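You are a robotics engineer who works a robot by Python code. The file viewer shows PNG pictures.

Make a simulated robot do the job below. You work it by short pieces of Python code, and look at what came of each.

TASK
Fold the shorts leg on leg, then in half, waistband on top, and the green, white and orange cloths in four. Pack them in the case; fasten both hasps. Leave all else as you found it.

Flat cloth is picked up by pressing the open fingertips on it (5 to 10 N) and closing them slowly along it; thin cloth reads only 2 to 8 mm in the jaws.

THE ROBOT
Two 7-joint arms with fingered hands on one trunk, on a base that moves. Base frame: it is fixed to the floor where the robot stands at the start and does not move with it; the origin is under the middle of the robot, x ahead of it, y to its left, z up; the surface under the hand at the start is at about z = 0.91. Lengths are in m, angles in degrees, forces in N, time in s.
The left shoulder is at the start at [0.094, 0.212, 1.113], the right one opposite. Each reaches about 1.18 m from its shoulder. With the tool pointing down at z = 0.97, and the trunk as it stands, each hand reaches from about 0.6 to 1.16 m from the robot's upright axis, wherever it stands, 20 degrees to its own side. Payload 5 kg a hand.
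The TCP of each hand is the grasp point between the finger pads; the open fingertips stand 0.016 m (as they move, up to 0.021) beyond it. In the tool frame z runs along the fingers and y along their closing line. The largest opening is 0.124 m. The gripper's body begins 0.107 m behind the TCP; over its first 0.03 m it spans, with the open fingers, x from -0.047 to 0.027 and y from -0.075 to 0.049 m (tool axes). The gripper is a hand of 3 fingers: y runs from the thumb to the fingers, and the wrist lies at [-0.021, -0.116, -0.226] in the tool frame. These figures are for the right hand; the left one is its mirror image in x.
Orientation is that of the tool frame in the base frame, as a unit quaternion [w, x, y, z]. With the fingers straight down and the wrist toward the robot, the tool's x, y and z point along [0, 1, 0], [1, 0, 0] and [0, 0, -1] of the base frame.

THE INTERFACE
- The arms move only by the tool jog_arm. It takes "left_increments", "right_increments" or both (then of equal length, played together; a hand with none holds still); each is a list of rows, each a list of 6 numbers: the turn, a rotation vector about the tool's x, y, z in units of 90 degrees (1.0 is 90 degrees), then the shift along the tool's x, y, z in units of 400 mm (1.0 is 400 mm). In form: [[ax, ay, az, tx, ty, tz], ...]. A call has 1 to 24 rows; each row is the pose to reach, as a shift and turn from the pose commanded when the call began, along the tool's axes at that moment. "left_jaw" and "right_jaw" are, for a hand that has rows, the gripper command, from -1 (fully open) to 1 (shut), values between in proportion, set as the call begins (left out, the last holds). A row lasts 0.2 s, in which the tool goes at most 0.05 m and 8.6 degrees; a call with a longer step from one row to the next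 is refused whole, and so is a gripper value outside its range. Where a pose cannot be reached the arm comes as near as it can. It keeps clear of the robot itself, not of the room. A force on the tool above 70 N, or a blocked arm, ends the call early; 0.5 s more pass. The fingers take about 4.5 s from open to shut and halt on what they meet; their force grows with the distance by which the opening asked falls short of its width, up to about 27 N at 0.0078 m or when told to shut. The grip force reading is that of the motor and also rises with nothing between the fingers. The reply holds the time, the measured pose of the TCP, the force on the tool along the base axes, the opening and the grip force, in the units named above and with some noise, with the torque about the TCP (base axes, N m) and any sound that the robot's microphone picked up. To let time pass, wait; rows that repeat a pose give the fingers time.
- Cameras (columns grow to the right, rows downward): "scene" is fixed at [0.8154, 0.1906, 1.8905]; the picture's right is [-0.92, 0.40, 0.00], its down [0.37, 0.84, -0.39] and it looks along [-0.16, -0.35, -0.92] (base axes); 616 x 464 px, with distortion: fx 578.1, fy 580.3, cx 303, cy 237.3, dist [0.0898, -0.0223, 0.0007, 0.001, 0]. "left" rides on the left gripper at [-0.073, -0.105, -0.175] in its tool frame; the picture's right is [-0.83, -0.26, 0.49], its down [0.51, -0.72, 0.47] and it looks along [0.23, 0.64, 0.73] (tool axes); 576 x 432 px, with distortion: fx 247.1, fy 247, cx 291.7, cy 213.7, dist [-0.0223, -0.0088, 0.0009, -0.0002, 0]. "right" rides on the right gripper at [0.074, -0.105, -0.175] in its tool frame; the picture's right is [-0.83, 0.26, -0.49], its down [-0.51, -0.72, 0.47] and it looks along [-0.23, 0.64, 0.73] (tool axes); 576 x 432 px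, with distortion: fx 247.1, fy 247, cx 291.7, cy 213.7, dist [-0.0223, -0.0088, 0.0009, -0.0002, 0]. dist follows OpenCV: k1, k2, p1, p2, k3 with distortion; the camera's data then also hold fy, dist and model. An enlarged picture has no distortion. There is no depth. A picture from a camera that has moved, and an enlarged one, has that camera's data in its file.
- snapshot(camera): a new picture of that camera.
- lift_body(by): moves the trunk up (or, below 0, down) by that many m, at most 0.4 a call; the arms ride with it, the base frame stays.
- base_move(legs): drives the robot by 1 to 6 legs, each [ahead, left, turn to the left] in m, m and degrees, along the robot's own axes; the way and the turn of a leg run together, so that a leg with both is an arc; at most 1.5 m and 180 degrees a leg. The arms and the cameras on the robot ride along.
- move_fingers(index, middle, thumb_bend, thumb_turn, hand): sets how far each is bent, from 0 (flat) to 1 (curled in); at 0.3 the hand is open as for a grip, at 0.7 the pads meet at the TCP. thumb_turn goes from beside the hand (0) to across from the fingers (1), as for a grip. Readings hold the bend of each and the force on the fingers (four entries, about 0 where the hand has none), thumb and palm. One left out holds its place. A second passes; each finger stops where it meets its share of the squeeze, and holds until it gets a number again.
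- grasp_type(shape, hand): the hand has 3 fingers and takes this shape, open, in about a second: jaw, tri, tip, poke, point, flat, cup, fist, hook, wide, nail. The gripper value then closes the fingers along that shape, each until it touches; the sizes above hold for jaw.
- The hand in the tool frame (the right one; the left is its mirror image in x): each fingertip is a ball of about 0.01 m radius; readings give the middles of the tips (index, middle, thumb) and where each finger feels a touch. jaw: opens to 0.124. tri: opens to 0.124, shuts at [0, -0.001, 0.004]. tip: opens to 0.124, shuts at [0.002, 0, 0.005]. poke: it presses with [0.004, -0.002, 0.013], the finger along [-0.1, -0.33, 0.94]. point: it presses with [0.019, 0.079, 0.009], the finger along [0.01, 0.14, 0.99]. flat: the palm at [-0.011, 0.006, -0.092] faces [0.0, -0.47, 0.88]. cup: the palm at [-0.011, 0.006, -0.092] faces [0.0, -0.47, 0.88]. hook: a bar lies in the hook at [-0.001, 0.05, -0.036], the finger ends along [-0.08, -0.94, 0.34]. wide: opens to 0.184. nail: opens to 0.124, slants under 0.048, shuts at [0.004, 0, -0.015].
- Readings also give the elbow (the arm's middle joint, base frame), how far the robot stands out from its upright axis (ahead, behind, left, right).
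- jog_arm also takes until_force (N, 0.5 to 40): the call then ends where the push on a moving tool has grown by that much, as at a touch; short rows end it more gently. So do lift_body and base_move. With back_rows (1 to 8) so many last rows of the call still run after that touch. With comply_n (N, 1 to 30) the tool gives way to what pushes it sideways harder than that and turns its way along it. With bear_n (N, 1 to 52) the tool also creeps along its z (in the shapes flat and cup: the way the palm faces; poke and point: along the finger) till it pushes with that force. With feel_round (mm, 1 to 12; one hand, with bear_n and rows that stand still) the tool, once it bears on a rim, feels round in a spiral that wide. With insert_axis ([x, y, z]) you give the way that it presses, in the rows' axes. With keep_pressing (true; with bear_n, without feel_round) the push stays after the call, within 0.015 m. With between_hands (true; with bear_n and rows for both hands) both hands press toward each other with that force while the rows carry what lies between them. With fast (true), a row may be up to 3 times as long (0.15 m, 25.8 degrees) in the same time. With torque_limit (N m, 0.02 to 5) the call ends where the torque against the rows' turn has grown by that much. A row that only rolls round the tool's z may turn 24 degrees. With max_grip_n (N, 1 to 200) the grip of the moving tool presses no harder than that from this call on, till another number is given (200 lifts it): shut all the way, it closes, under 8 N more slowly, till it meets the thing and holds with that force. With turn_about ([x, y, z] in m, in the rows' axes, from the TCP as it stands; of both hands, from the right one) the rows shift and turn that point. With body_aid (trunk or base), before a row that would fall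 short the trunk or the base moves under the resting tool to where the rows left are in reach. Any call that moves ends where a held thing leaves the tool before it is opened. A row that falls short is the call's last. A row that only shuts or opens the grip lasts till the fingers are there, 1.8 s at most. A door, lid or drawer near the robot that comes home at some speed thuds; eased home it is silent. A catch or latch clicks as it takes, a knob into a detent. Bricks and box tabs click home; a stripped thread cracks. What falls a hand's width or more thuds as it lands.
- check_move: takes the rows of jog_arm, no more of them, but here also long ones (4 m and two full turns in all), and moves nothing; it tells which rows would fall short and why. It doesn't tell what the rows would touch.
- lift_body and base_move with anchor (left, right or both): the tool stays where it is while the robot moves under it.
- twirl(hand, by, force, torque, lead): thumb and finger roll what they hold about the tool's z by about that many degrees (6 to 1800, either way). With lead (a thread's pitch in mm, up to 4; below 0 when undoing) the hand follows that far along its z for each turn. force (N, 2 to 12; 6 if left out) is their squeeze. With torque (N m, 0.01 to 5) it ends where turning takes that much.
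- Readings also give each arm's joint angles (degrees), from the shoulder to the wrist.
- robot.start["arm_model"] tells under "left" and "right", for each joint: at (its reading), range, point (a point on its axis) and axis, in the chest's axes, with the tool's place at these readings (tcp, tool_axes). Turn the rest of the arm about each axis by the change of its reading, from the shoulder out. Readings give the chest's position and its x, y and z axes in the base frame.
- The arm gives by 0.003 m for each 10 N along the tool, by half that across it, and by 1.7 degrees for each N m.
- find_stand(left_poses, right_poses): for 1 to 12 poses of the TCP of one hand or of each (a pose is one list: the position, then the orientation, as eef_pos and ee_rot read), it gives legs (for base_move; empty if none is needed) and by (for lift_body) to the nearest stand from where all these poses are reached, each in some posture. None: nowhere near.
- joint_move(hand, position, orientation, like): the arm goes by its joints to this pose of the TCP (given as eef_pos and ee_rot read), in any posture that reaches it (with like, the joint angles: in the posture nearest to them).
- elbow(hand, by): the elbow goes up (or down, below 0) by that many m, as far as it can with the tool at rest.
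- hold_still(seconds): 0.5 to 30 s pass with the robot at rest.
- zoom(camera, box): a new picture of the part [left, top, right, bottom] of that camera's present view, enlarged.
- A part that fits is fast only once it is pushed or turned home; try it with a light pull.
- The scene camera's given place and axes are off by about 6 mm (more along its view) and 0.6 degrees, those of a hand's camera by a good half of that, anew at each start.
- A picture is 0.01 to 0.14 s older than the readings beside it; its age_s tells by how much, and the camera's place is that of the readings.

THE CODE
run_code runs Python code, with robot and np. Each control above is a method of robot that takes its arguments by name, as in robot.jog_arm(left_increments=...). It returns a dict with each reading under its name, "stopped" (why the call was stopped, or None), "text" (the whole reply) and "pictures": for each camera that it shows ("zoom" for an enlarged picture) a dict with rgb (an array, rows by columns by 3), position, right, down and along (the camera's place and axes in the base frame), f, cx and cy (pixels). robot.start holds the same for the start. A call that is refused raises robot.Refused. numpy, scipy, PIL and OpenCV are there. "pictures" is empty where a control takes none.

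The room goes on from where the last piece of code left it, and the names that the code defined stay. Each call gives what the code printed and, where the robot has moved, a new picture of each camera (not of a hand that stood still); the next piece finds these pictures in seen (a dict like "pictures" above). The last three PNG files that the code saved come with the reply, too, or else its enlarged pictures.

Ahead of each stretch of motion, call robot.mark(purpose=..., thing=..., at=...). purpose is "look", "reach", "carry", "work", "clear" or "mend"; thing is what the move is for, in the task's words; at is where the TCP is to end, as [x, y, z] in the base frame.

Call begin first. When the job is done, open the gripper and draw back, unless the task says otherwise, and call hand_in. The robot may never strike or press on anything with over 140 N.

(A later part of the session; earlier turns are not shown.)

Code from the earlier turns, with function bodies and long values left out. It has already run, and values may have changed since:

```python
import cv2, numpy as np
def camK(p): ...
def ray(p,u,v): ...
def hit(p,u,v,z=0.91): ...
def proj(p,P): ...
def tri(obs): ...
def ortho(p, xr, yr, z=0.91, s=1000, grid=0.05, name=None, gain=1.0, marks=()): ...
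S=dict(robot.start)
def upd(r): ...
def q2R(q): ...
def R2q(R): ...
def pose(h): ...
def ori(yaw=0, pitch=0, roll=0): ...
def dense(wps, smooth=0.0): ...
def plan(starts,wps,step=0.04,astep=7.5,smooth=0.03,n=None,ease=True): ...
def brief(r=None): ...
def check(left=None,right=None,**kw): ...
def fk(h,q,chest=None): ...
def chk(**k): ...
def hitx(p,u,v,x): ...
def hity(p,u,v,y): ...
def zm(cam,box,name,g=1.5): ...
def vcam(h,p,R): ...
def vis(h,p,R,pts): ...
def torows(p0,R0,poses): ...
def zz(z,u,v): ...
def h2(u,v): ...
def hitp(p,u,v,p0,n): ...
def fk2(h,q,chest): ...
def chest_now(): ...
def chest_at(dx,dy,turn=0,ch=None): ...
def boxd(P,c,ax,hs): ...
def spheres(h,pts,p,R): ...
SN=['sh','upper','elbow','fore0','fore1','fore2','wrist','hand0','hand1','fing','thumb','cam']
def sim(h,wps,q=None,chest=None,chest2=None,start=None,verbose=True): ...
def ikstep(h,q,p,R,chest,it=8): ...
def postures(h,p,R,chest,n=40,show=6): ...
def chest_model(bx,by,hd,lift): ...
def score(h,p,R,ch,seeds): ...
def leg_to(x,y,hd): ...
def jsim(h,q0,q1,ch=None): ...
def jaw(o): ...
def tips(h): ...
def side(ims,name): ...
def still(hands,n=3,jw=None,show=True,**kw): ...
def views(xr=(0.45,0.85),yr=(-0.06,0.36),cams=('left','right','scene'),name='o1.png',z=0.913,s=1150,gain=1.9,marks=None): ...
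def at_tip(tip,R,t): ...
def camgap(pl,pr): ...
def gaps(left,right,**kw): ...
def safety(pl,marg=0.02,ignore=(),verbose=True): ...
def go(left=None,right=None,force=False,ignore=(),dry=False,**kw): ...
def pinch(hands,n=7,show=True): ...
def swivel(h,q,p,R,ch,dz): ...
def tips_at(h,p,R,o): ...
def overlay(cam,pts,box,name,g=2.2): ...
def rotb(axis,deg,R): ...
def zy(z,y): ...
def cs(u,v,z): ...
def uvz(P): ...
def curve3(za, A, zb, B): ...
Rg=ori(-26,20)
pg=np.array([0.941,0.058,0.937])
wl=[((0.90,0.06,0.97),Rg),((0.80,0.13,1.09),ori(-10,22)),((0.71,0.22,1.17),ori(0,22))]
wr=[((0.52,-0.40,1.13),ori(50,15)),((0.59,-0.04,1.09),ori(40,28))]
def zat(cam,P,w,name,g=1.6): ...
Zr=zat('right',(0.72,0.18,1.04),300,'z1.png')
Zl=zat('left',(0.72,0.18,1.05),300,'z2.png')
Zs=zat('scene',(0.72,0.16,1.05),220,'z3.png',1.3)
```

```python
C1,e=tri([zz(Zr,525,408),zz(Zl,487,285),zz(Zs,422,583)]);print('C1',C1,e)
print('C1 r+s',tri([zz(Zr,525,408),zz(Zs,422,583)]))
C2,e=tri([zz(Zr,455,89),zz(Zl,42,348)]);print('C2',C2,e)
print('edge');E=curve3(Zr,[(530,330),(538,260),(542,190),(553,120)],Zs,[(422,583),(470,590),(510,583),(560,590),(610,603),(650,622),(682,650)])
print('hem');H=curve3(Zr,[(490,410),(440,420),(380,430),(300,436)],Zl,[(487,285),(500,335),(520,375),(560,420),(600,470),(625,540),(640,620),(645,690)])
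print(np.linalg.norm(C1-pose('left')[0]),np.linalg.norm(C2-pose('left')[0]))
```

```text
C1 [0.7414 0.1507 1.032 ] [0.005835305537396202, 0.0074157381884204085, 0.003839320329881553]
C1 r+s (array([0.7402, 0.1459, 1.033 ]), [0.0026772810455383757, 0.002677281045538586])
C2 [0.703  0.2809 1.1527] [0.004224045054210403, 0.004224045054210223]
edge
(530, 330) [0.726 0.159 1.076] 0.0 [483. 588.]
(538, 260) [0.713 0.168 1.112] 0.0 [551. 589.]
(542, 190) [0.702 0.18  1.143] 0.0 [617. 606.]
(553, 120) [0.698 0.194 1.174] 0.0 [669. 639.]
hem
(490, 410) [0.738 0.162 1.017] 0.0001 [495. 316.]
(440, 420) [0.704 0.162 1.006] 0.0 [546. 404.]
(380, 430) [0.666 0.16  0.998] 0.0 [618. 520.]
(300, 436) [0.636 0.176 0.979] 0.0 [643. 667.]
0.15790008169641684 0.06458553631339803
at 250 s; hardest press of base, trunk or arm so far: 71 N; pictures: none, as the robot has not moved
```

```python
pL0,RL0=pose('left')
pL=np.array([0.70,0.19,1.23]);RL=ori(-40,22)
T=RL@RL0.T
C1n=pL+T@(np.array([0.7405,0.147,1.033])-pL0);print(C1n)
es=T@np.array([-0.9,0.2,-0.35]);et=T@np.array([-0.33,0.2,0.92]);nn=np.cross(es,et);nn/=np.linalg.norm(nn);print(es,et,nn)
RR=ori(38,0,80);print(RR.round(2))
pR=C1n+0.014*es+0.014*et
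pre=pR-0.07*RR[:,2]
qL,_,_=sim('left',[(pL,RL)]);qR,_,_=sim('right',[(pre,RR),(pR,RR)])
print(camgap((pL,RL),(pR,RR)))
d=np.array([-np.sin(np.radians(12)),np.cos(np.radians(12)),0]);f=np.array([d[1],-d[0],0])
for ro in (10,20,30):
  for dy in (0,10):
    c=np.array([0.66,0.15,1.15]);print(ro,dy,camgap((c+0.08*d,ori(12-dy,30,0)),(c-0.08*d,ori(12+dy,30,ro))))
wl=[(np.array([x,0.15,z])+0.08*d,ori(5,30,0)) for x,z in ((0.62,1.17),(0.72,1.05),(0.62,0.95))]
wr=[(np.array([x,0.15,z])-0.08*d,ori(19,30,25)) for x,z in ((0.62,1.17),(0.72,1.05),(0.62,0.95))]
sim('left',wl,q=qL);sim('right',wr,q=qR);
```

```text
[0.6764 0.115  1.0924]
[-0.5629  0.7295 -0.3514] [-0.1248  0.367   0.9192] [ 0.8128  0.5705 -0.1175]
[[-0.11  0.79 -0.61]
 [ 0.14  0.62  0.78]
 [ 0.98  0.   -0.17]]
    left [0.7  0.19 1.23] q [120.  41. -81.  74. 124. -53. -39.] elbow [0.14 0.36 1.3 ] err 0.000
   clear {'shelf': (0.083, 'elbow')}
    right [0.709 0.076 1.112] q [ 81.  34. -49.  81. 118. -39.  27.] elbow [ 0.5  -0.52  1.05] err 0.000
    right [0.667 0.13  1.1  ] q [ 81.  31. -53.  84. 112. -34.  32.] elbow [ 0.5  -0.5   1.04] err 0.000
   clear {'counter': (0.044, 'elbow'), 'case': (-0.006, 'fore0'), 'lid': (-0.016, 'hand1')}
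0.09653917155491246
10 0 -0.013186107942488486
10 10 0.05410641538486787
20 0 0.021362829375262626
20 10 0.08878471112883976
30 0 0.05538387367904648
30 10 0.10999999999999999
    left [0.603 0.228 1.17 ] q [121.  60. -91. 113.  43. -42.  58.] elbow [-0.01  0.42  1.29] err 0.000
    left [0.703 0.228 1.05 ] q [109.  49. -90.  98.  30. -35.  62.] elbow [0.08 0.39 1.22] err 0.000
    left [0.603 0.228 0.95 ] q [ 95.  58. -86. 110.  13. -35.  72.] elbow [-0.01  0.41  1.16] err 0.000
   clear {'shelf': (0.033, 'elbow'), 'counter': (0.053, 'thumb')}
    right [0.637 0.072 1.17 ] q [100.  38. -69. 118.  22. -70.  87.] elbow [ 0.54 -0.53  1.17] err 0.000
    right [0.737 0.072 1.05 ] q [ 92.  38. -71. 104.  14. -53.  86.] elbow [ 0.52 -0.54  1.11] err 0.000
    right [0.637 0.072 0.95 ] q [ 80.  37. -73. 113.  -1. -59.  94.] elbow [ 0.49 -0.54  1.04] err 0.000
   clear {'counter': (0.042, 'elbow'), 'case': (-0.008, 'fore1'), 'lid': (0.037, 'hand1')}
at 250 s; hardest press of base, trunk or arm so far: 71 N; pictures: none, as the robot has not moved
```

```python
print(SN)
print(S['right_elbow'])
ch=chest_now()
o=postures('right',np.array([0.637,0.072,0.95]),ori(19,30,25),ch,n=40,show=12)
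o=postures('right',np.array([0.637,0.072,0.94]),ori(25,15,15),ch,n=40,show=8)
```

```text
['sh', 'upper', 'elbow', 'fore0', 'fore1', 'fore2', 'wrist', 'hand0', 'hand1', 'fing', 'thumb', 'cam']
[0.505, -0.621, 1.1509]
  margin 31 clear -0.012 [ 48.  13. -30. 113.  -0. -58.  46.] [ 0.31 -0.44  0.84]
  margin 31 clear -0.014 [ 56.  23. -41. 113.  -1. -58.  61.] [ 0.37 -0.49  0.88]
  margin 31 clear -0.016 [ 57.  24. -42. 113.  -1. -58.  63.] [ 0.38 -0.49  0.89]
  margin 31 clear -0.020 [ 64.  30. -53. 113.  -1. -58.  75.] [ 0.42 -0.52  0.94]
  margin 31 clear -0.022 [ 65.  31. -54. 113.  -1. -58.  76.] [ 0.43 -0.52  0.95]
  margin 31 clear -0.021 [ 67.  32. -56. 113.  -1. -58.  78.] [ 0.44 -0.53  0.96]
  margin 31 clear -0.009 [ 80.  37. -72. 113.  -1. -59.  93.] [ 0.48 -0.54  1.03]
  margin 31 clear -0.006 [ 83.  38. -76. 113.  -1. -59.  97.] [ 0.49 -0.54  1.05]
  margin 31 clear -0.003 [ 85.  38. -79. 113.  -1. -59.  99.] [ 0.5  -0.54  1.07]
  margin 28 clear 0.002 [ 44.   5. -22. 113.   0. -58.  35.] [ 0.26 -0.39  0.82]
  margin 27 clear 0.005 [ 44.   4. -21. 113.   0. -58.  33.] [ 0.25 -0.38  0.82]
  margin 26 clear 0.006 [ 43.   3. -20. 113.   0. -58.  32.] [ 0.24 -0.38  0.82]
  margin 35 clear -0.012 [ 57.  13. -32. 109.  10. -77.  41.] [ 0.36 -0.41  0.88]
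  margin 35 clear -0.013 [ 57.  13. -32. 109.  10. -77.  41.] [ 0.36 -0.41  0.88]
  margin 35 clear -0.014 [ 58.  13. -32. 109.  10. -77.  42.] [ 0.37 -0.41  0.88]
  margin 35 clear -0.015 [ 58.  14. -33. 109.  11. -77.  42.] [ 0.37 -0.41  0.88]
  margin 35 clear -0.017 [ 59.  15. -34. 109.  11. -77.  44.] [ 0.37 -0.42  0.89]
  margin 35 clear -0.017 [ 59.  15. -35. 109.  11. -77.  44.] [ 0.38 -0.42  0.89]
  margin 35 clear -0.018 [ 60.  16. -36. 109.  12. -76.  46.] [ 0.38 -0.43  0.89]
  margin 35 clear -0.018 [ 60.  17. -36. 109.  12. -76.  46.] [ 0.38 -0.43  0.89]
at 250 s; hardest press of base, trunk or arm so far: 71 N; pictures: none, as the robot has not moved
```

```python
def swivel(h,q,p,R,dz,chest=None):
    ch=chest or chest_now();q=np.array(q,float);z0=fk2(h,q,ch)[2][3][2]
    for _ in range(200):
        tp,tR,pts,axs=fk2(h,q,ch)
        if abs(pts[3][2]-z0)>=abs(dz):break
        J=np.vstack([np.cross(axs,tp-pts).T,0.3*axs.T]);nv=np.linalg.svd(J)[2][-1]
        z1=fk2(h,q+nv*0.5,ch)[2][3][2]
        if (z1-pts[3][2])*dz<0:nv=-nv
        q,e,pts=ikstep(h,q+nv*1.5,p,R,ch,it=3)
    return q
qR0=swivel('right',S['right_joint angles'],*pose('right'),0.10);print(qR0.round(),fk2('right',qR0,ch)[2][3].round(2))
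pL=np.array([0.655,0.20,1.24]);RL=ori(-40,22)
T=RL@RL0.T
C1n=pL+T@(np.array([0.7405,0.147,1.033])-pL0);print(C1n)
RR=ori(38,0,68)
pR=C1n+0.014*es+0.014*et
pre=pR-0.06*RR[:,2]
qL,_,_=sim('left',[(pL,RL)]);qR,_,_=sim('right',[(pre,RR),(pR,RR)],q=qR0)
wl=[(np.array([x,0.15,z])+0.08*d,ori(5,30,0)) for x,z in ((0.66,1.17),(0.76,1.05),(0.66,0.95))]
wr=[(np.array([x,0.15,z])-0.08*d,ori(19,30,22)) for x,z in ((0.66,1.17),(0.76,1.05),(0.66,0.95))]
sim('left',wl,q=qL);sim('right',wr,q=qR);
```

```text
[114.  51. -92. 131.  24. -66.  80.] [ 0.52 -0.63  1.25]
[0.6314 0.125  1.1024]
    left [0.655 0.2   1.24 ] q [122.  47. -82.  81. 124. -52. -37.] elbow [0.09 0.38 1.3 ] err 0.000
   clear {'shelf': (0.07, 'elbow')}
    right [0.656 0.097 1.133] q [ 99.  41. -74.  92. 113. -28.  39.] elbow [ 0.53 -0.55  1.16] err 0.000
    right [0.622 0.14  1.11 ] q [100.  38. -78.  93. 106. -23.  47.] elbow [ 0.54 -0.53  1.16] err 0.000
   clear {'case': (0.09, 'fore1'), 'lid': (0.045, 'hand1')}
    left [0.643 0.228 1.17 ] q [121.  55. -92. 108.  44. -41.  57.] elbow [0.02 0.41 1.29] err 0.000
    left [0.743 0.228 1.05 ] q [110.  44. -91.  92.  32. -34.  61.] elbow [0.11 0.38 1.22] err 0.000
    left [0.643 0.228 0.95 ] q [ 96.  54. -86. 104.  15. -34.  70.] elbow [0.03 0.4  1.16] err 0.000
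   clear {'shelf': (0.042, 'elbow'), 'counter': (0.053, 'thumb')}
    right [0.677 0.072 1.17 ] q [115.  40. -86. 113.  25. -64.  96.] elbow [ 0.55 -0.53  1.26] err 0.000
    right [0.777 0.072 1.05 ] q [105.  38. -87.  99.  16. -49.  95.] elbow [ 0.54 -0.53  1.19] err 0.000
    right [0.677 0.072 0.95 ] q [ 94.  38. -87. 108.   1. -58. 103.] elbow [ 0.52 -0.53  1.11] err 0.000
   clear {'counter': (0.049, 'thumb'), 'case': (0.008, 'fore1'), 'lid': (0.018, 'fing')}
at 250 s; hardest press of base, trunk or arm so far: 71 N; pictures: none, as the robot has not moved
```

```python
robot.mark(purpose='reach',thing='orange cloth',at=[float(x) for x in pR])
r=upd(robot.elbow(hand='right',by=0.12));print(S['right_elbow'],S['right_joint angles'])
pre=pR-0.075*RR[:,2]
r=go(left=[(pL,RL)],right=[((0.63,0.01,1.12),ori(39,14,35)),(pre,RR)],rj=jaw(0.055),step=0.03)
Zr=zat('right',C1n,240,'z1.png');Zl=zat('left',C1n,260,'z2.png');Zs=zat('scene',C1n,180,'z3.png',1.3)
```

```text
[0.5171, -0.6261, 1.2611] [116.2, 50.9, -94.6, 131.0, 23.9, -65.4, 81.6]
 sim left q [120.  46. -80.  81. 123. -53. -36.] elbow [0.09 0.38 1.3 ] err 0.000 
 sim right q [101.  42. -76.  91. 118. -28.  36.] elbow [ 0.53 -0.56  1.18] err 0.000 
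t 254.1 stopped: None
  left [0.6545 0.2001 1.2402] y [ 0.71 -0.59  0.38] z [ 0.29 -0.24 -0.93] F [0.0, -0.1, 0.0] open 0.0 grip 27.1 ff [0.0, 0.0, 0.1, 0.0, 0.1, 0.1] j [123.8, 46.9, -85.4, 81.0, 126.6, -50.7, -37.9]
  right [0.6648 0.0853 1.1404] y [0.79 0.62 0.01] z [-0.57  0.73 -0.37] F [1.0, -0.4, -1.1] open 0.0564 grip 0.0 ff [0.0, 0.0, 0.0, 0.0, 0.0, 0.1] j [102.5, 42.7, -78.0, 91.2, 120.6, -26.8, 34.0]
  | left joints allow a turn about the tool's z of: [130.0, -220.0]
  | right joints allow a turn about the tool's z of: [160.0, -130.0]
  | hardest press of base, trunk or arm so far: 71 N
  | stops so far: 2
at 255 s; hardest press of base, trunk or arm so far: 71 N; pictures: scene, right, left, z1.png, z2.png, z3.png
```

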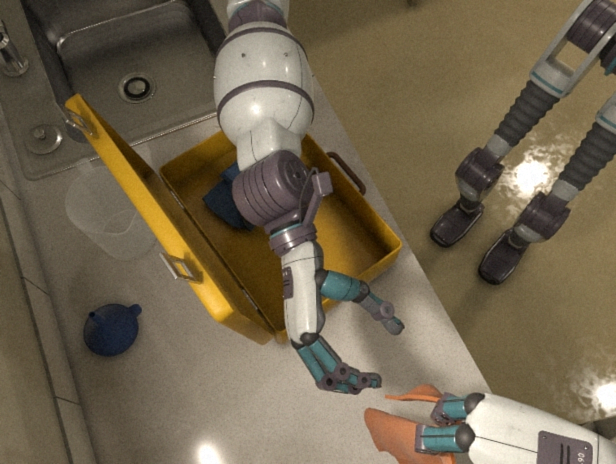

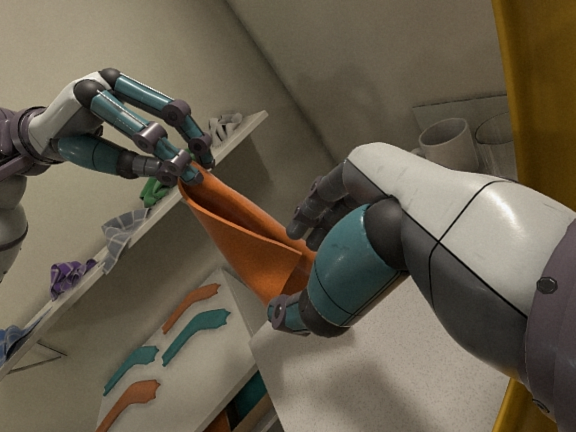

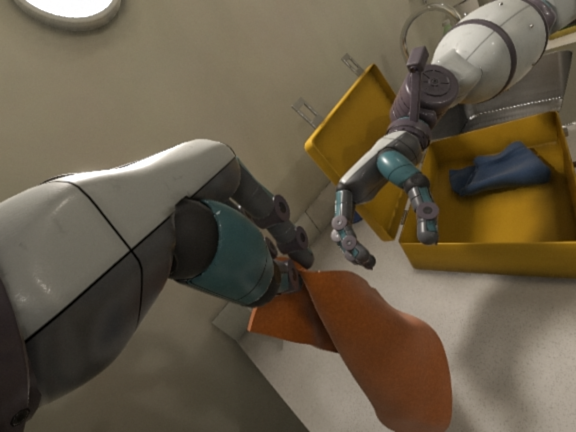

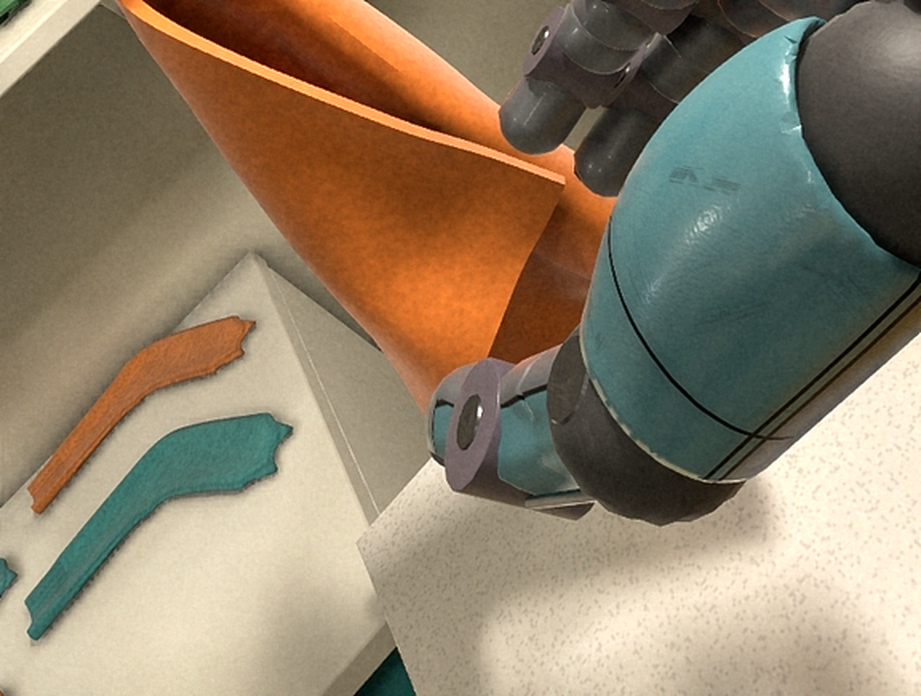

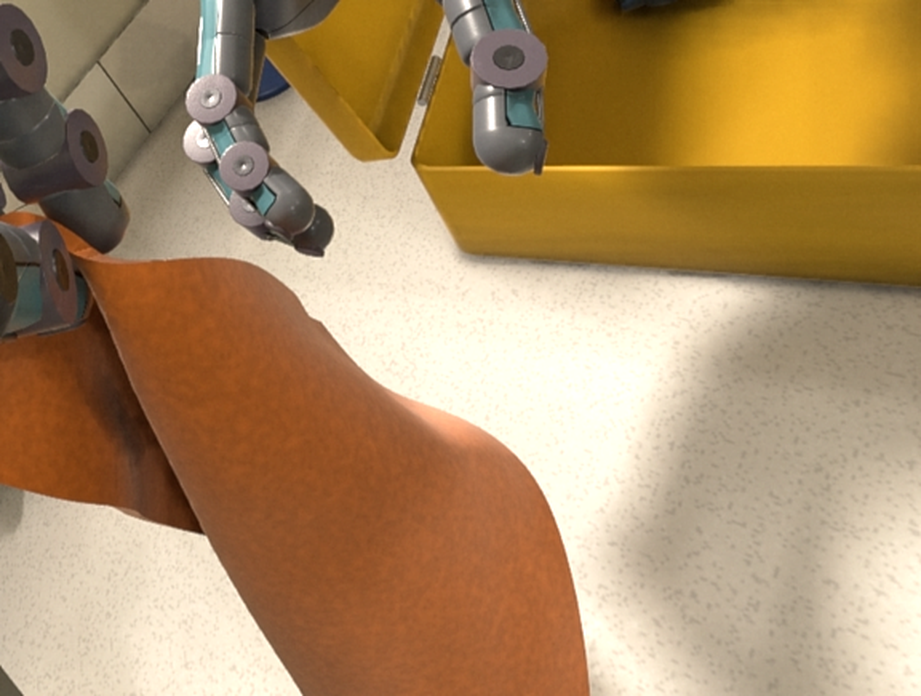

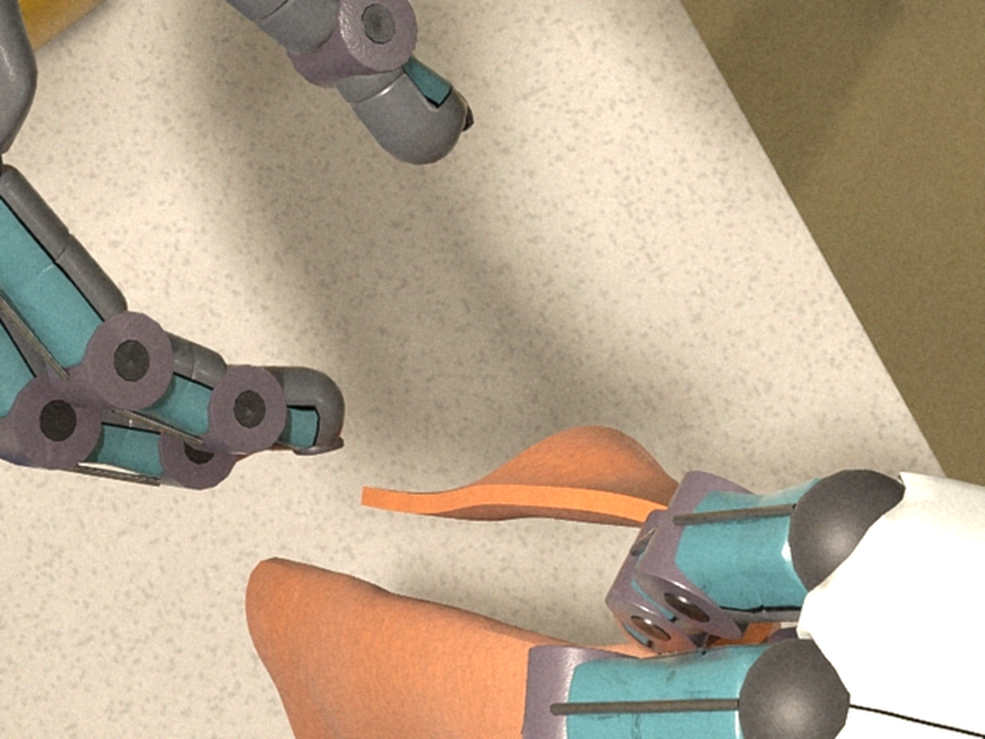

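```python
C1,e=tri([zz(Zr,563,181),zz(Zs,363,497)]);print('C1',C1,e)
print('edge');E=curve3(Zr,[(500,157),(420,132),(340,103),(250,68),(170,25)],Zs,[(363,497),(420,503),(470,497),(520,493),(580,498),(660,512),(720,530)])
print('hem');H=curve3(Zr,[(545,225),(520,275),(495,340)],Zl,[(320,322),(350,360),(390,392),(440,410),(490,435),(530,475),(565,540),(585,620)])
print('back');B=curve3(Zr,[(390,20),(450,65),(500,105)],Zs,[(250,600),(262,565),(280,558),(380,590),(480,615),(570,645),(650,655)])
print(tips('right'))
for z in (1.0,1.05,1.1):print(z,hit(*zz(Zs,270,560),z))
```

```text
C1 [0.6798 0.1378 1.1078] [0.004266487213018104, 0.004266487213018219]
edge
(500, 157) [0.676 0.141 1.126] 0.0 [377. 498.]
(420, 132) [0.665 0.149 1.147] 0.0 [447. 500.]
(340, 103) [0.656 0.155 1.168] 0.0 [511. 494.]
(250, 68) [0.646 0.164 1.19 ] 0.0 [590. 500.]
(170, 25) [0.64  0.172 1.212] 0.0 [655. 511.]
hem
(545, 225) [0.671 0.137 1.101] 0.0 [326. 330.]
(520, 275) [0.655 0.143 1.091] 0.0 [368. 374.]
(495, 340) [0.635 0.142 1.082] 0.0001 [428. 406.]
back
(390, 20) [0.683 0.169 1.169] 0.0001 [430. 603.]
(450, 65) [0.686 0.163 1.148] 0.0 [393. 593.]
(500, 105) [0.688 0.157 1.129] 0.0001 [363. 584.]
[array([0.6896, 0.1141, 1.1463]), array([0.6949, 0.1066, 1.1246]), array([0.6321, 0.0639, 1.1387])]
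1.0 [0.6866 0.1362 1.    ]
1.05 [0.6938 0.1392 1.05  ]
1.1 [0.7011 0.1423 1.1   ]
at 255 s; hardest press of base, trunk or arm so far: 71 N; pictures: none, as the robot has not moved
```

```python
pL0,RL0=pose('left');RL=ori(-67,22);pL=np.array([0.65,0.20,1.24]);T=RL@RL0.T
C1n=pL+T@(C1-pL0);es=T@np.array([-0.85,0.15,-0.5]);et=T@np.array([-0.38,0.32,0.87]);print(C1n,es,et)
pR=C1n+0.015*es+0.015*et-0.012*RR[:,1]
r=go(left=[(pL,RL)],right=[(pR-0.05*RR[:,2],RR)],rj=jaw(0.038),step=0.02,astep=4)
Zr=zat('right',C1n,200,'z1.png');Zl=zat('left',C1n,220,'z2.png');Zs=zat('scene',C1n,150,'z3.png',1.3)
```

```text
[0.6437 0.1335 1.1075] [-0.6873  0.5247 -0.4973] [-0.1893  0.4563  0.8716]
 sim left q [117.  36. -72.  60. 135. -81. -64.] elbow [0.17 0.34 1.28] err 0.000 
 sim right q [101.  41. -77.  92. 115. -26.  39.] elbow [ 0.53 -0.55  1.17] err 0.000 
t 259.3 stopped: None
  left [0.65   0.2005 1.2401] y [ 0.36 -0.85  0.37] z [ 0.14 -0.34 -0.93] F [0.1, 0.2, 0.1] open 0.0 grip 27.4 ff [0.0, 0.1, 0.0, 0.1, 0.0, 0.0] j [119.8, 36.2, -77.4, 59.7, 138.9, -79.7, -65.4]
  right [0.6483 0.1047 1.1308] y [0.79 0.62 0.  ] z [-0.57  0.73 -0.38] F [0.6, -0.5, -1.0] open 0.0363 grip 0.1 ff [0.0, 0.1, 0.1, 0.1, 0.1, 0.0] j [103.7, 41.4, -80.5, 92.3, 117.5, -24.3, 38.0]
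  | left joints allow a turn about the tool's z of: [40.0, -230.0]
  | right joints allow a turn about the tool's z of: [160.0, -140.0]
  | hardest press of base, trunk or arm so far: 71 N
  | stops so far: 2
at 260 s; hardest press of base, trunk or arm so far: 71 N; pictures: scene, right, left, z1.png, z2.png, z3.png
```

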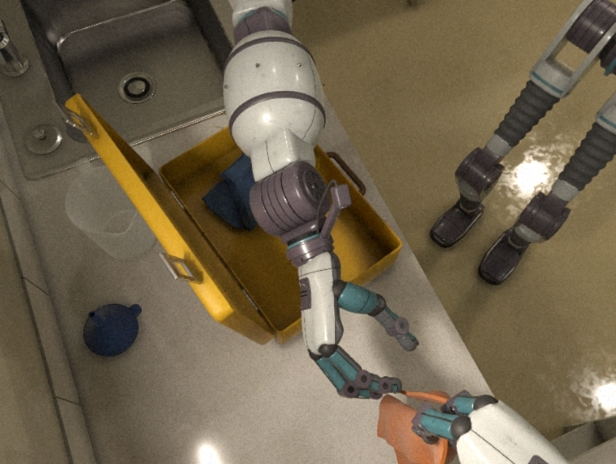

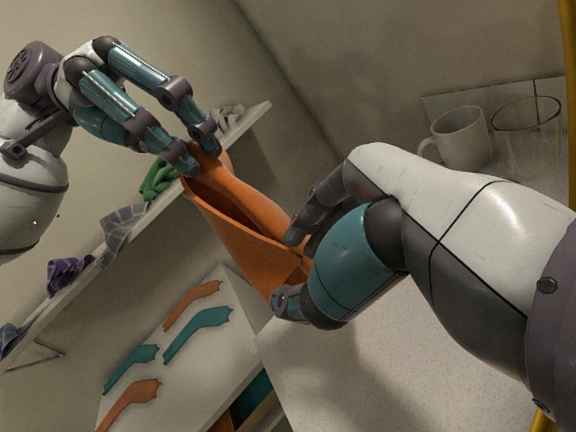

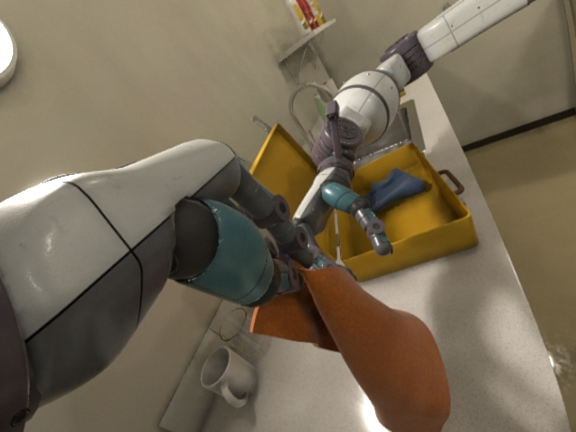

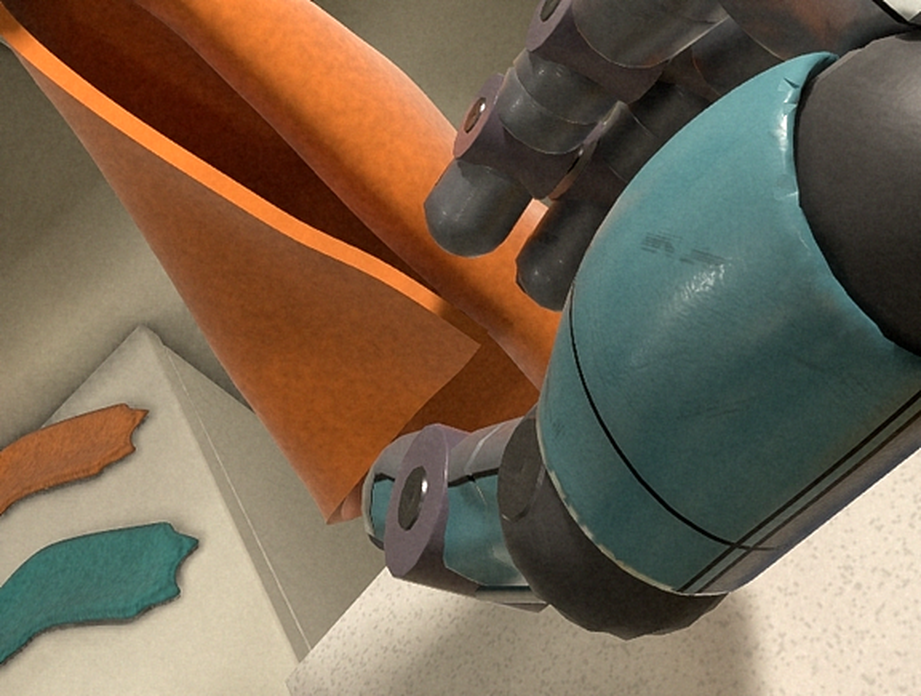

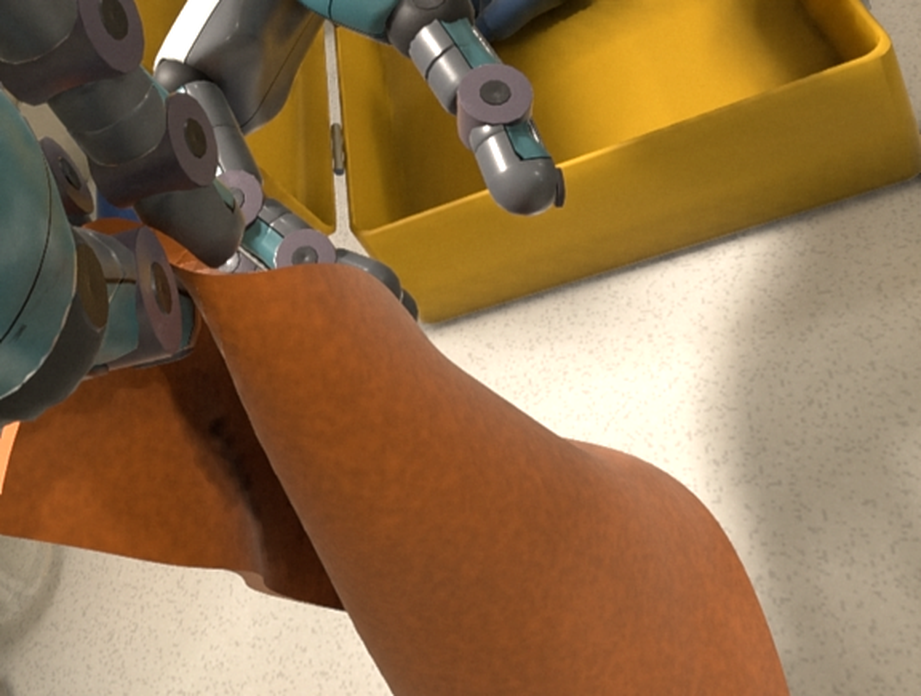

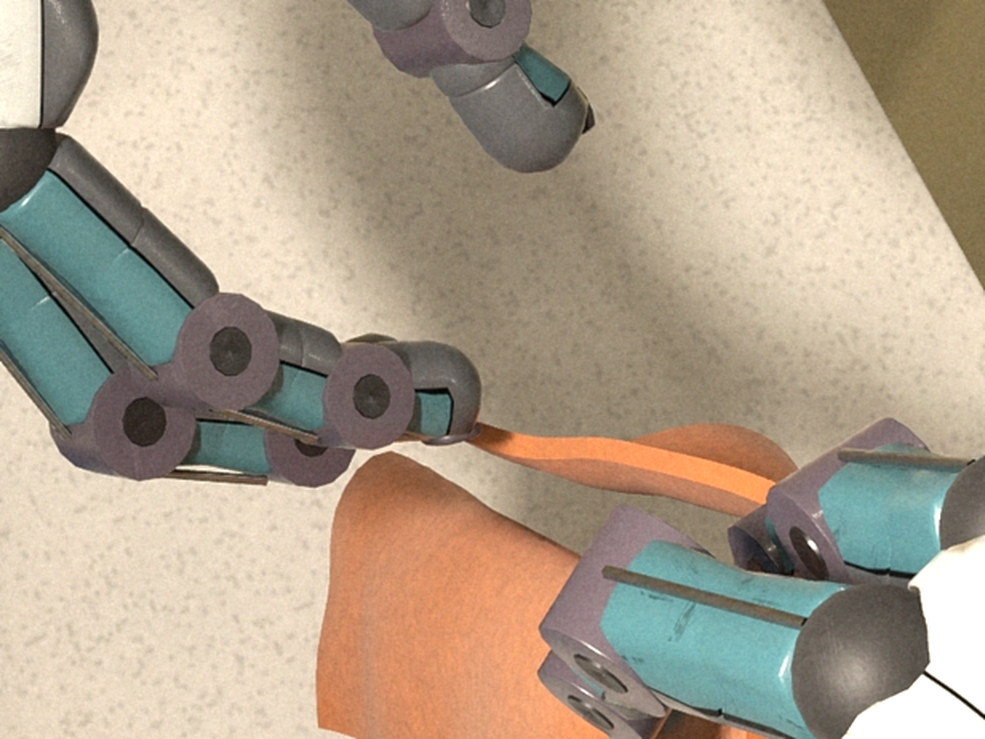

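```python
E=curve3(Zr,[(440,305),(380,268),(300,230),(200,168),(100,100)],Zs,[(380,410),(430,420),(480,433),(540,450),(620,452),(700,470),(770,492),(840,520)])
c,rr=ray(*zz(Zr,480,345));pRn,RRn=pose('right')
for t in np.arange(0.22,0.29,0.01):
    P=c+t*rr;print(round(t,2),P.round(3),'tool',(RRn.T@(P-pRn)).round(3),'dL %.3f'%np.linalg.norm(P-pose('left')[0]),'scene',np.ravel(proj(Zs,P))*1.6)
print([ (RRn.T@(e-pRn)).round(3) for e in E])
print(S['right_fingertips'],[np.ravel(proj(Zs,t))*1.6 for t in tips('right')],[np.ravel(proj(Zr,t))*1.6 for t in tips('right')])
```

```text
(440, 305) [0.647 0.147 1.11 ] 0.0 [520. 444.]
(380, 268) [0.644 0.152 1.126] 0.0 [560. 450.]
(300, 230) [0.638 0.158 1.144] 0.0 [619. 452.]
(200, 168) [0.633 0.166 1.168] 0.0 [689. 467.]
(100, 100) [0.629 0.176 1.192] 0.0 [760. 489.]
0.22 [0.647 0.106 1.127] tool [-0.003 -0.001  0.004] dL 0.148 scene [437.8589 237.3401]
0.23 [0.647 0.114 1.12 ] tool [-0.007  0.004  0.012] dL 0.148 scene [451.4954 279.4024]
0.24 [0.646 0.122 1.114] tool [-0.01   0.009  0.02 ] dL 0.149 scene [465.0258 321.1374]
0.25 [0.646 0.129 1.108] tool [-0.013  0.014  0.028] dL 0.150 scene [478.4514 362.549 ]
0.26 [0.646 0.137 1.102] tool [-0.017  0.019  0.036] dL 0.152 scene [491.7733 403.6408]
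0.27 [0.646 0.145 1.095] tool [-0.02   0.023  0.044] dL 0.155 scene [504.9928 444.4166]
0.28 [0.646 0.153 1.089] tool [-0.024  0.028  0.052] dL 0.158 scene [518.1109 484.88  ]
[array([-0.006,  0.025,  0.04 ]), array([0.011, 0.025, 0.039]), array([0.031, 0.024, 0.04 ]), array([0.056, 0.026, 0.04 ]), array([0.082, 0.028, 0.04 ])]
[[0.0082, 0.0292, 0.0046], [-0.0145, 0.0271, 0.0041], [-0.0003, -0.0301, 0.0044]] [array([405.433 , 377.1011]), array([354.1319, 362.2665]), array([509.9494, 109.3088])] [array([468.0604, 197.151 ]), array([556.6573, 256.6835]), array([421.1349, 484.6982])]
at 260 s; hardest press of base, trunk or arm so far: 71 N; pictures: none, as the robot has not moved
```

```python
pL=np.array([0.625,0.155,1.165])
RR=ori(42,0,60)
C1n=pL+np.array([-0.005,-0.065,-0.135]);pre=C1n-0.06*RR[:,2]+[0,0,0.01]-0.008*RR[:,1]
pRn,RRn=pose('right')
wl=[((0.665,0.225,1.18),RL),((0.655,0.21,1.165),RL),(pL,RL)]
wr=[(pRn-0.04*RRn[:,2]-0.01*RRn[:,1],RRn),(pre,RR)]
print(pre);sim('right',wr)
robot.mark(purpose='work',thing='orange cloth',at=pL.tolist())
r=go(left=wl,right=wr,step=0.018,smooth=0.015)
Zr=zat('right',C1n,220,'z1.png');Zl=zat('left',C1n,240,'z2.png');Zs=zat('scene',C1n,170,'z3.png',1.3)
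```

```text
[0.6488 0.046  1.07  ]
    right [0.663 0.069 1.146] q [102.  44. -77.  93. 119. -28.  36.] elbow [ 0.53 -0.58  1.18] err 0.000
    right [0.649 0.046 1.07 ] q [ 99.  46. -77.  94. 116. -32.  29.] elbow [ 0.52 -0.59  1.16] err 0.000
   clear {'case': (0.084, 'fore1'), 'lid': (0.043, 'hand1')}
 sim left q [110.  40. -70.  74. 132. -72. -61.] elbow [0.14 0.36 1.23] err 0.000 
 sim right q [ 97.  45. -75.  94. 114. -33.  30.] elbow [ 0.52 -0.59  1.16] err 0.000 
t 262.8 stopped: None
  left [0.6245 0.1541 1.1649] y [ 0.37 -0.85  0.37] z [ 0.14 -0.34 -0.93] F [0.2, 0.0, 0.3] open 0.0 grip 26.6 ff [0.1, 0.0, 0.1, 0.0, 0.1, 0.0] j [114.5, 41.4, -79.2, 74.1, 137.7, -69.4, -64.0]
  right [0.6492 0.0451 1.07  ] y [ 0.74  0.67 -0.01] z [-0.58  0.64 -0.5 ] F [0.1, -0.7, -1.1] open 0.0363 grip 0.1 ff [0.0, 0.1, 0.1, 0.0, 0.0, 0.0] j [100.7, 45.8, -80.3, 93.3, 118.3, -30.7, 28.1]
  | left joints allow a turn about the tool's z of: [110.0, -250.0]
  | right joints allow a turn about the tool's z of: [170.0, -130.0]
  | hardest press of base, trunk or arm so far: 71 N
  | stops so far: 2
at 264 s; hardest press of base, trunk or arm so far: 71 N; pictures: scene, right, left, z1.png, z2.png, z3.png
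```

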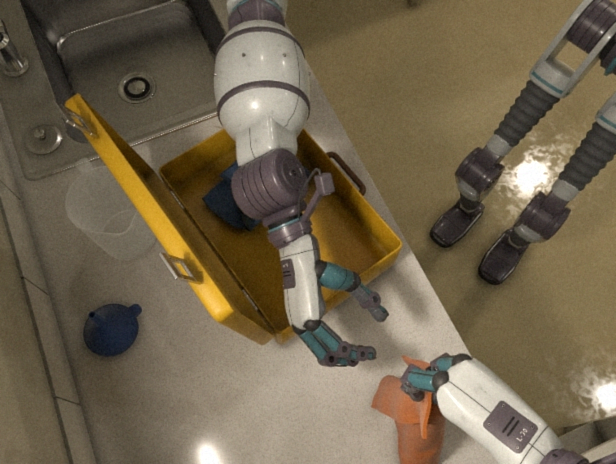

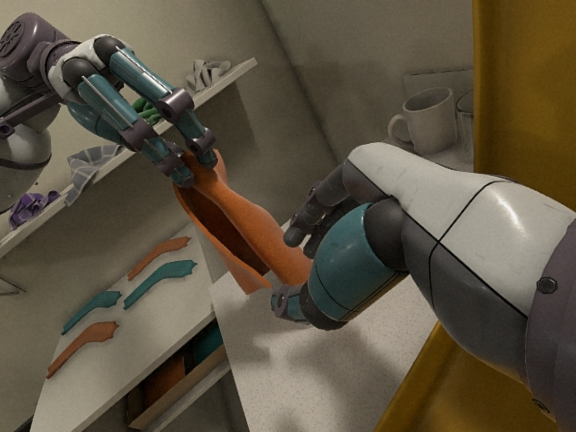

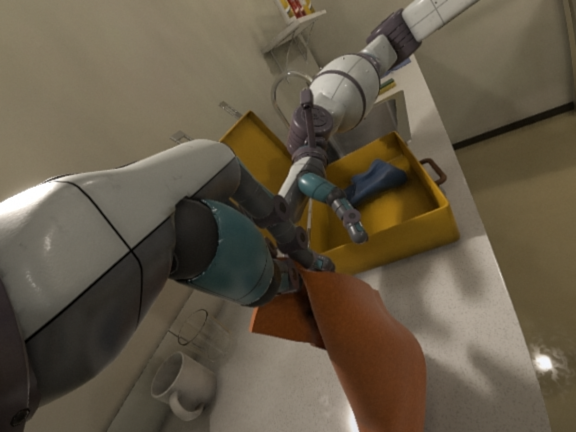

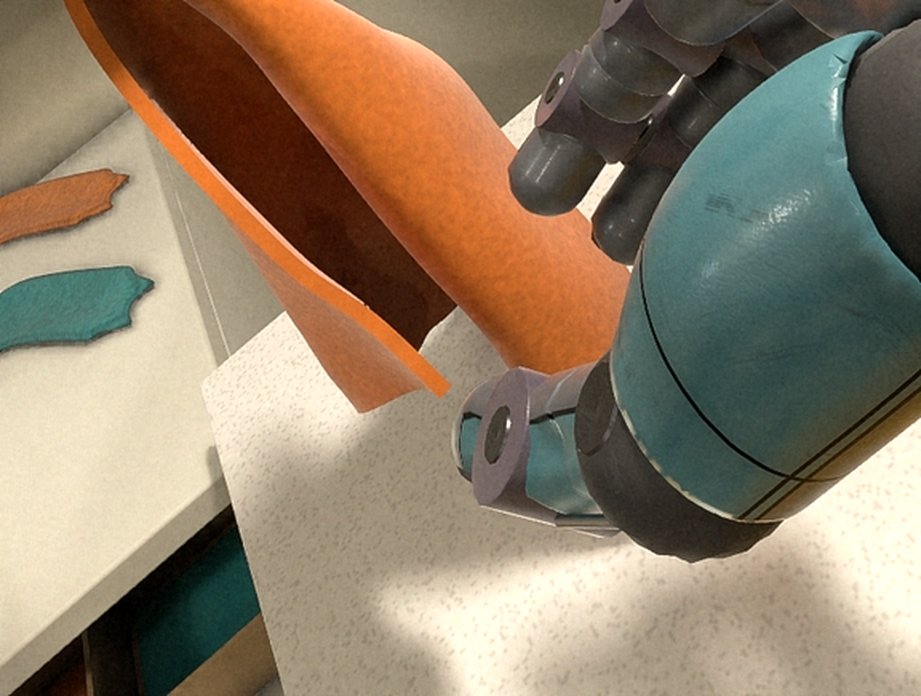

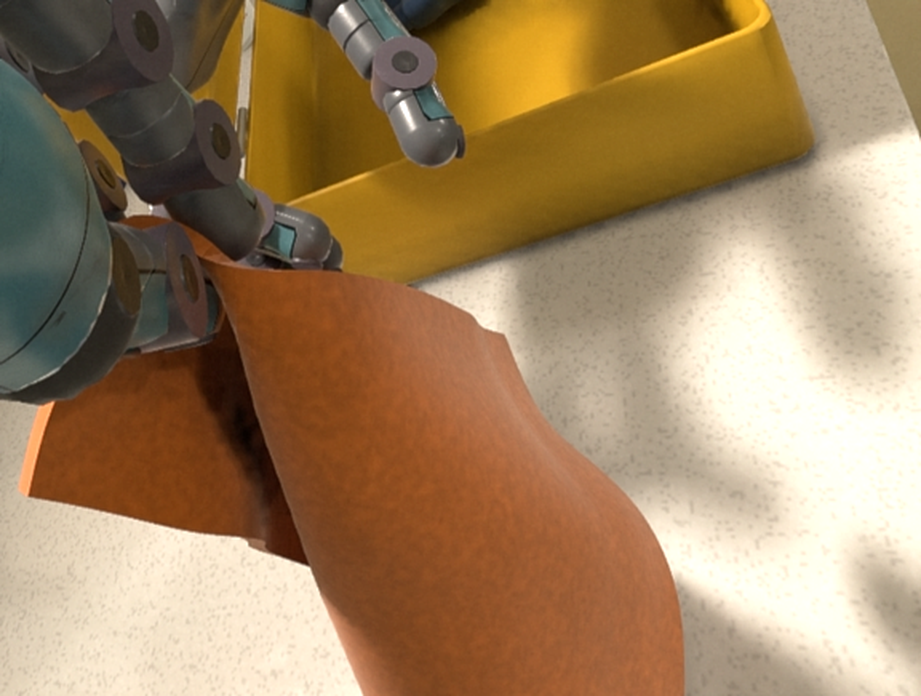

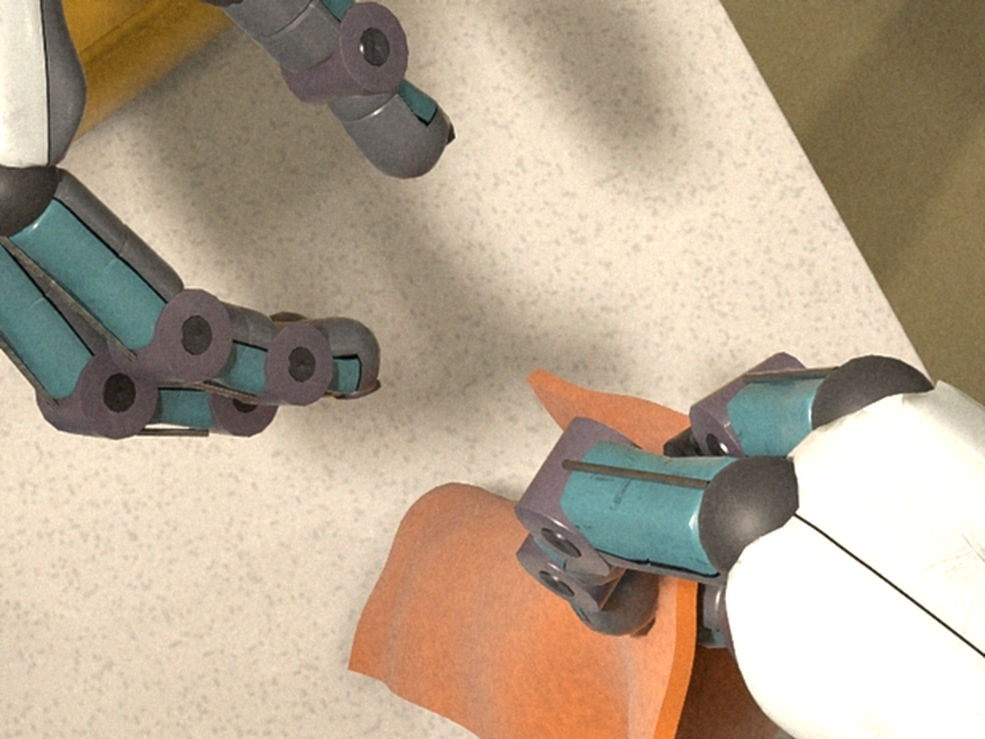

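```python
C1,e=tri([zz(Zr,447,391),zz(Zs,535,374)]);print('C1',C1,e,tri([zz(Zr,447,391),zz(Zl,502,335)]))
pRn,RRn=pose('right');print('tool',(RRn.T@(C1-pRn)).round(3))
E=curve3(Zr,[(400,345),(350,300),(290,258),(220,190)],Zl,[(502,335),(475,320),(440,297),(410,286),(350,275),(290,270),(220,262)])
H=curve3(Zr,[(415,393),(365,410)],Zl,[(502,335),(520,380),(550,425),(590,465),(630,500),(665,560),(682,640)])
Cl=tri([zz(Zr,447,391),zz(Zl,502,335)])[0]
print([(RRn.T@(e-Cl)).round(3) for e in list(E)+list(H)])
print([np.ravel(proj(Zs,t))*1.6 for t in tips('right')],[np.ravel(proj(Zl,t))*1.6 for t in tips('right')])
```

```text
C1 [0.6088 0.0918 1.0203] [7.694905305496527e-05, 7.694905305499906e-05] (array([0.6074, 0.0868, 1.0243]), [0.0022924621505226285, 0.0022924621505227886])
tool [-0.012  0.002  0.078]
(400, 345) [0.609 0.091 1.044] 0.0 [465. 314.]
(350, 300) [0.608 0.098 1.06 ] 0.0 [448. 302.]
(290, 258) [0.603 0.107 1.076] 0.0 [438. 296.]
(220, 190) [0.602 0.118 1.096] 0.0 [409. 286.]
(415, 393) [0.601 0.099 1.021] 0.0 [517. 373.]
(365, 410) [0.582 0.125 1.004] 0.0 [600. 474.]
[array([ 0.018,  0.004, -0.008]), array([ 0.035,  0.007, -0.011]), array([ 0.053,  0.01 , -0.01 ]), array([ 0.076,  0.016, -0.013]), array([0.004, 0.003, 0.013]), array([0.006, 0.007, 0.049])]
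[array([321.6632, 343.2969]), array([272.8296, 331.7782]), array([390.8001, 125.8262])] [array([284.1977, 235.293 ]), array([300.6566, 247.888 ]), array([408.4823, 137.6484])]
at 264 s; hardest press of base, trunk or arm so far: 71 N; pictures: none, as the robot has not moved
```

```python
RR=ori(44,0,64)
pR=C1+RRn@np.array([0.018,0.002,0.016])
robot.mark(purpose='reach',thing='orange cloth',at=[float(x) for x in pR])
r=go(right=[(pR-0.035*RR[:,2],RR),(pR,RR)],step=0.02,show=False)
Zr=zat('right',C1,160,'z1.png')
r=still(['right'],3,1)
Zr2=zat('right',C1,160,'z2.png')
```

```text
sim right q [ 95.  40. -79.  94. 115. -25.  30.] elbow [ 0.52 -0.54  1.13] err 0.000 
t 268.4 stopped: None
  left [0.6248 0.1542 1.1649] y [ 0.36 -0.85  0.38] z [ 0.15 -0.34 -0.93] F [0.2, 0.1, -0.3] open 0.0 grip 27.0 ff [0.0, 0.1, 0.1, 0.0, 0.1, 0.1] j [114.3, 41.5, -79.0, 74.2, 137.9, -69.1, -64.3]
  right [0.5957 0.1106 1.0281] y [0.72 0.7  0.01] z [-0.62  0.65 -0.44] F [0.3, -0.6, -0.9] open 0.0 grip 26.8 ff [0.0, 0.1, 0.0, 0.0, 0.1, 0.0] j [96.2, 39.6, -81.0, 93.3, 117.4, -24.3, 27.7]
  | right joints allow a turn about the tool's z of: [180.0, -140.0]
  | hardest press of base, trunk or arm so far: 71 N
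  | stops so far: 2
at 268 s; hardest press of base, trunk or arm so far: 71 N; pictures: scene, right, z1.png, z2.png
```

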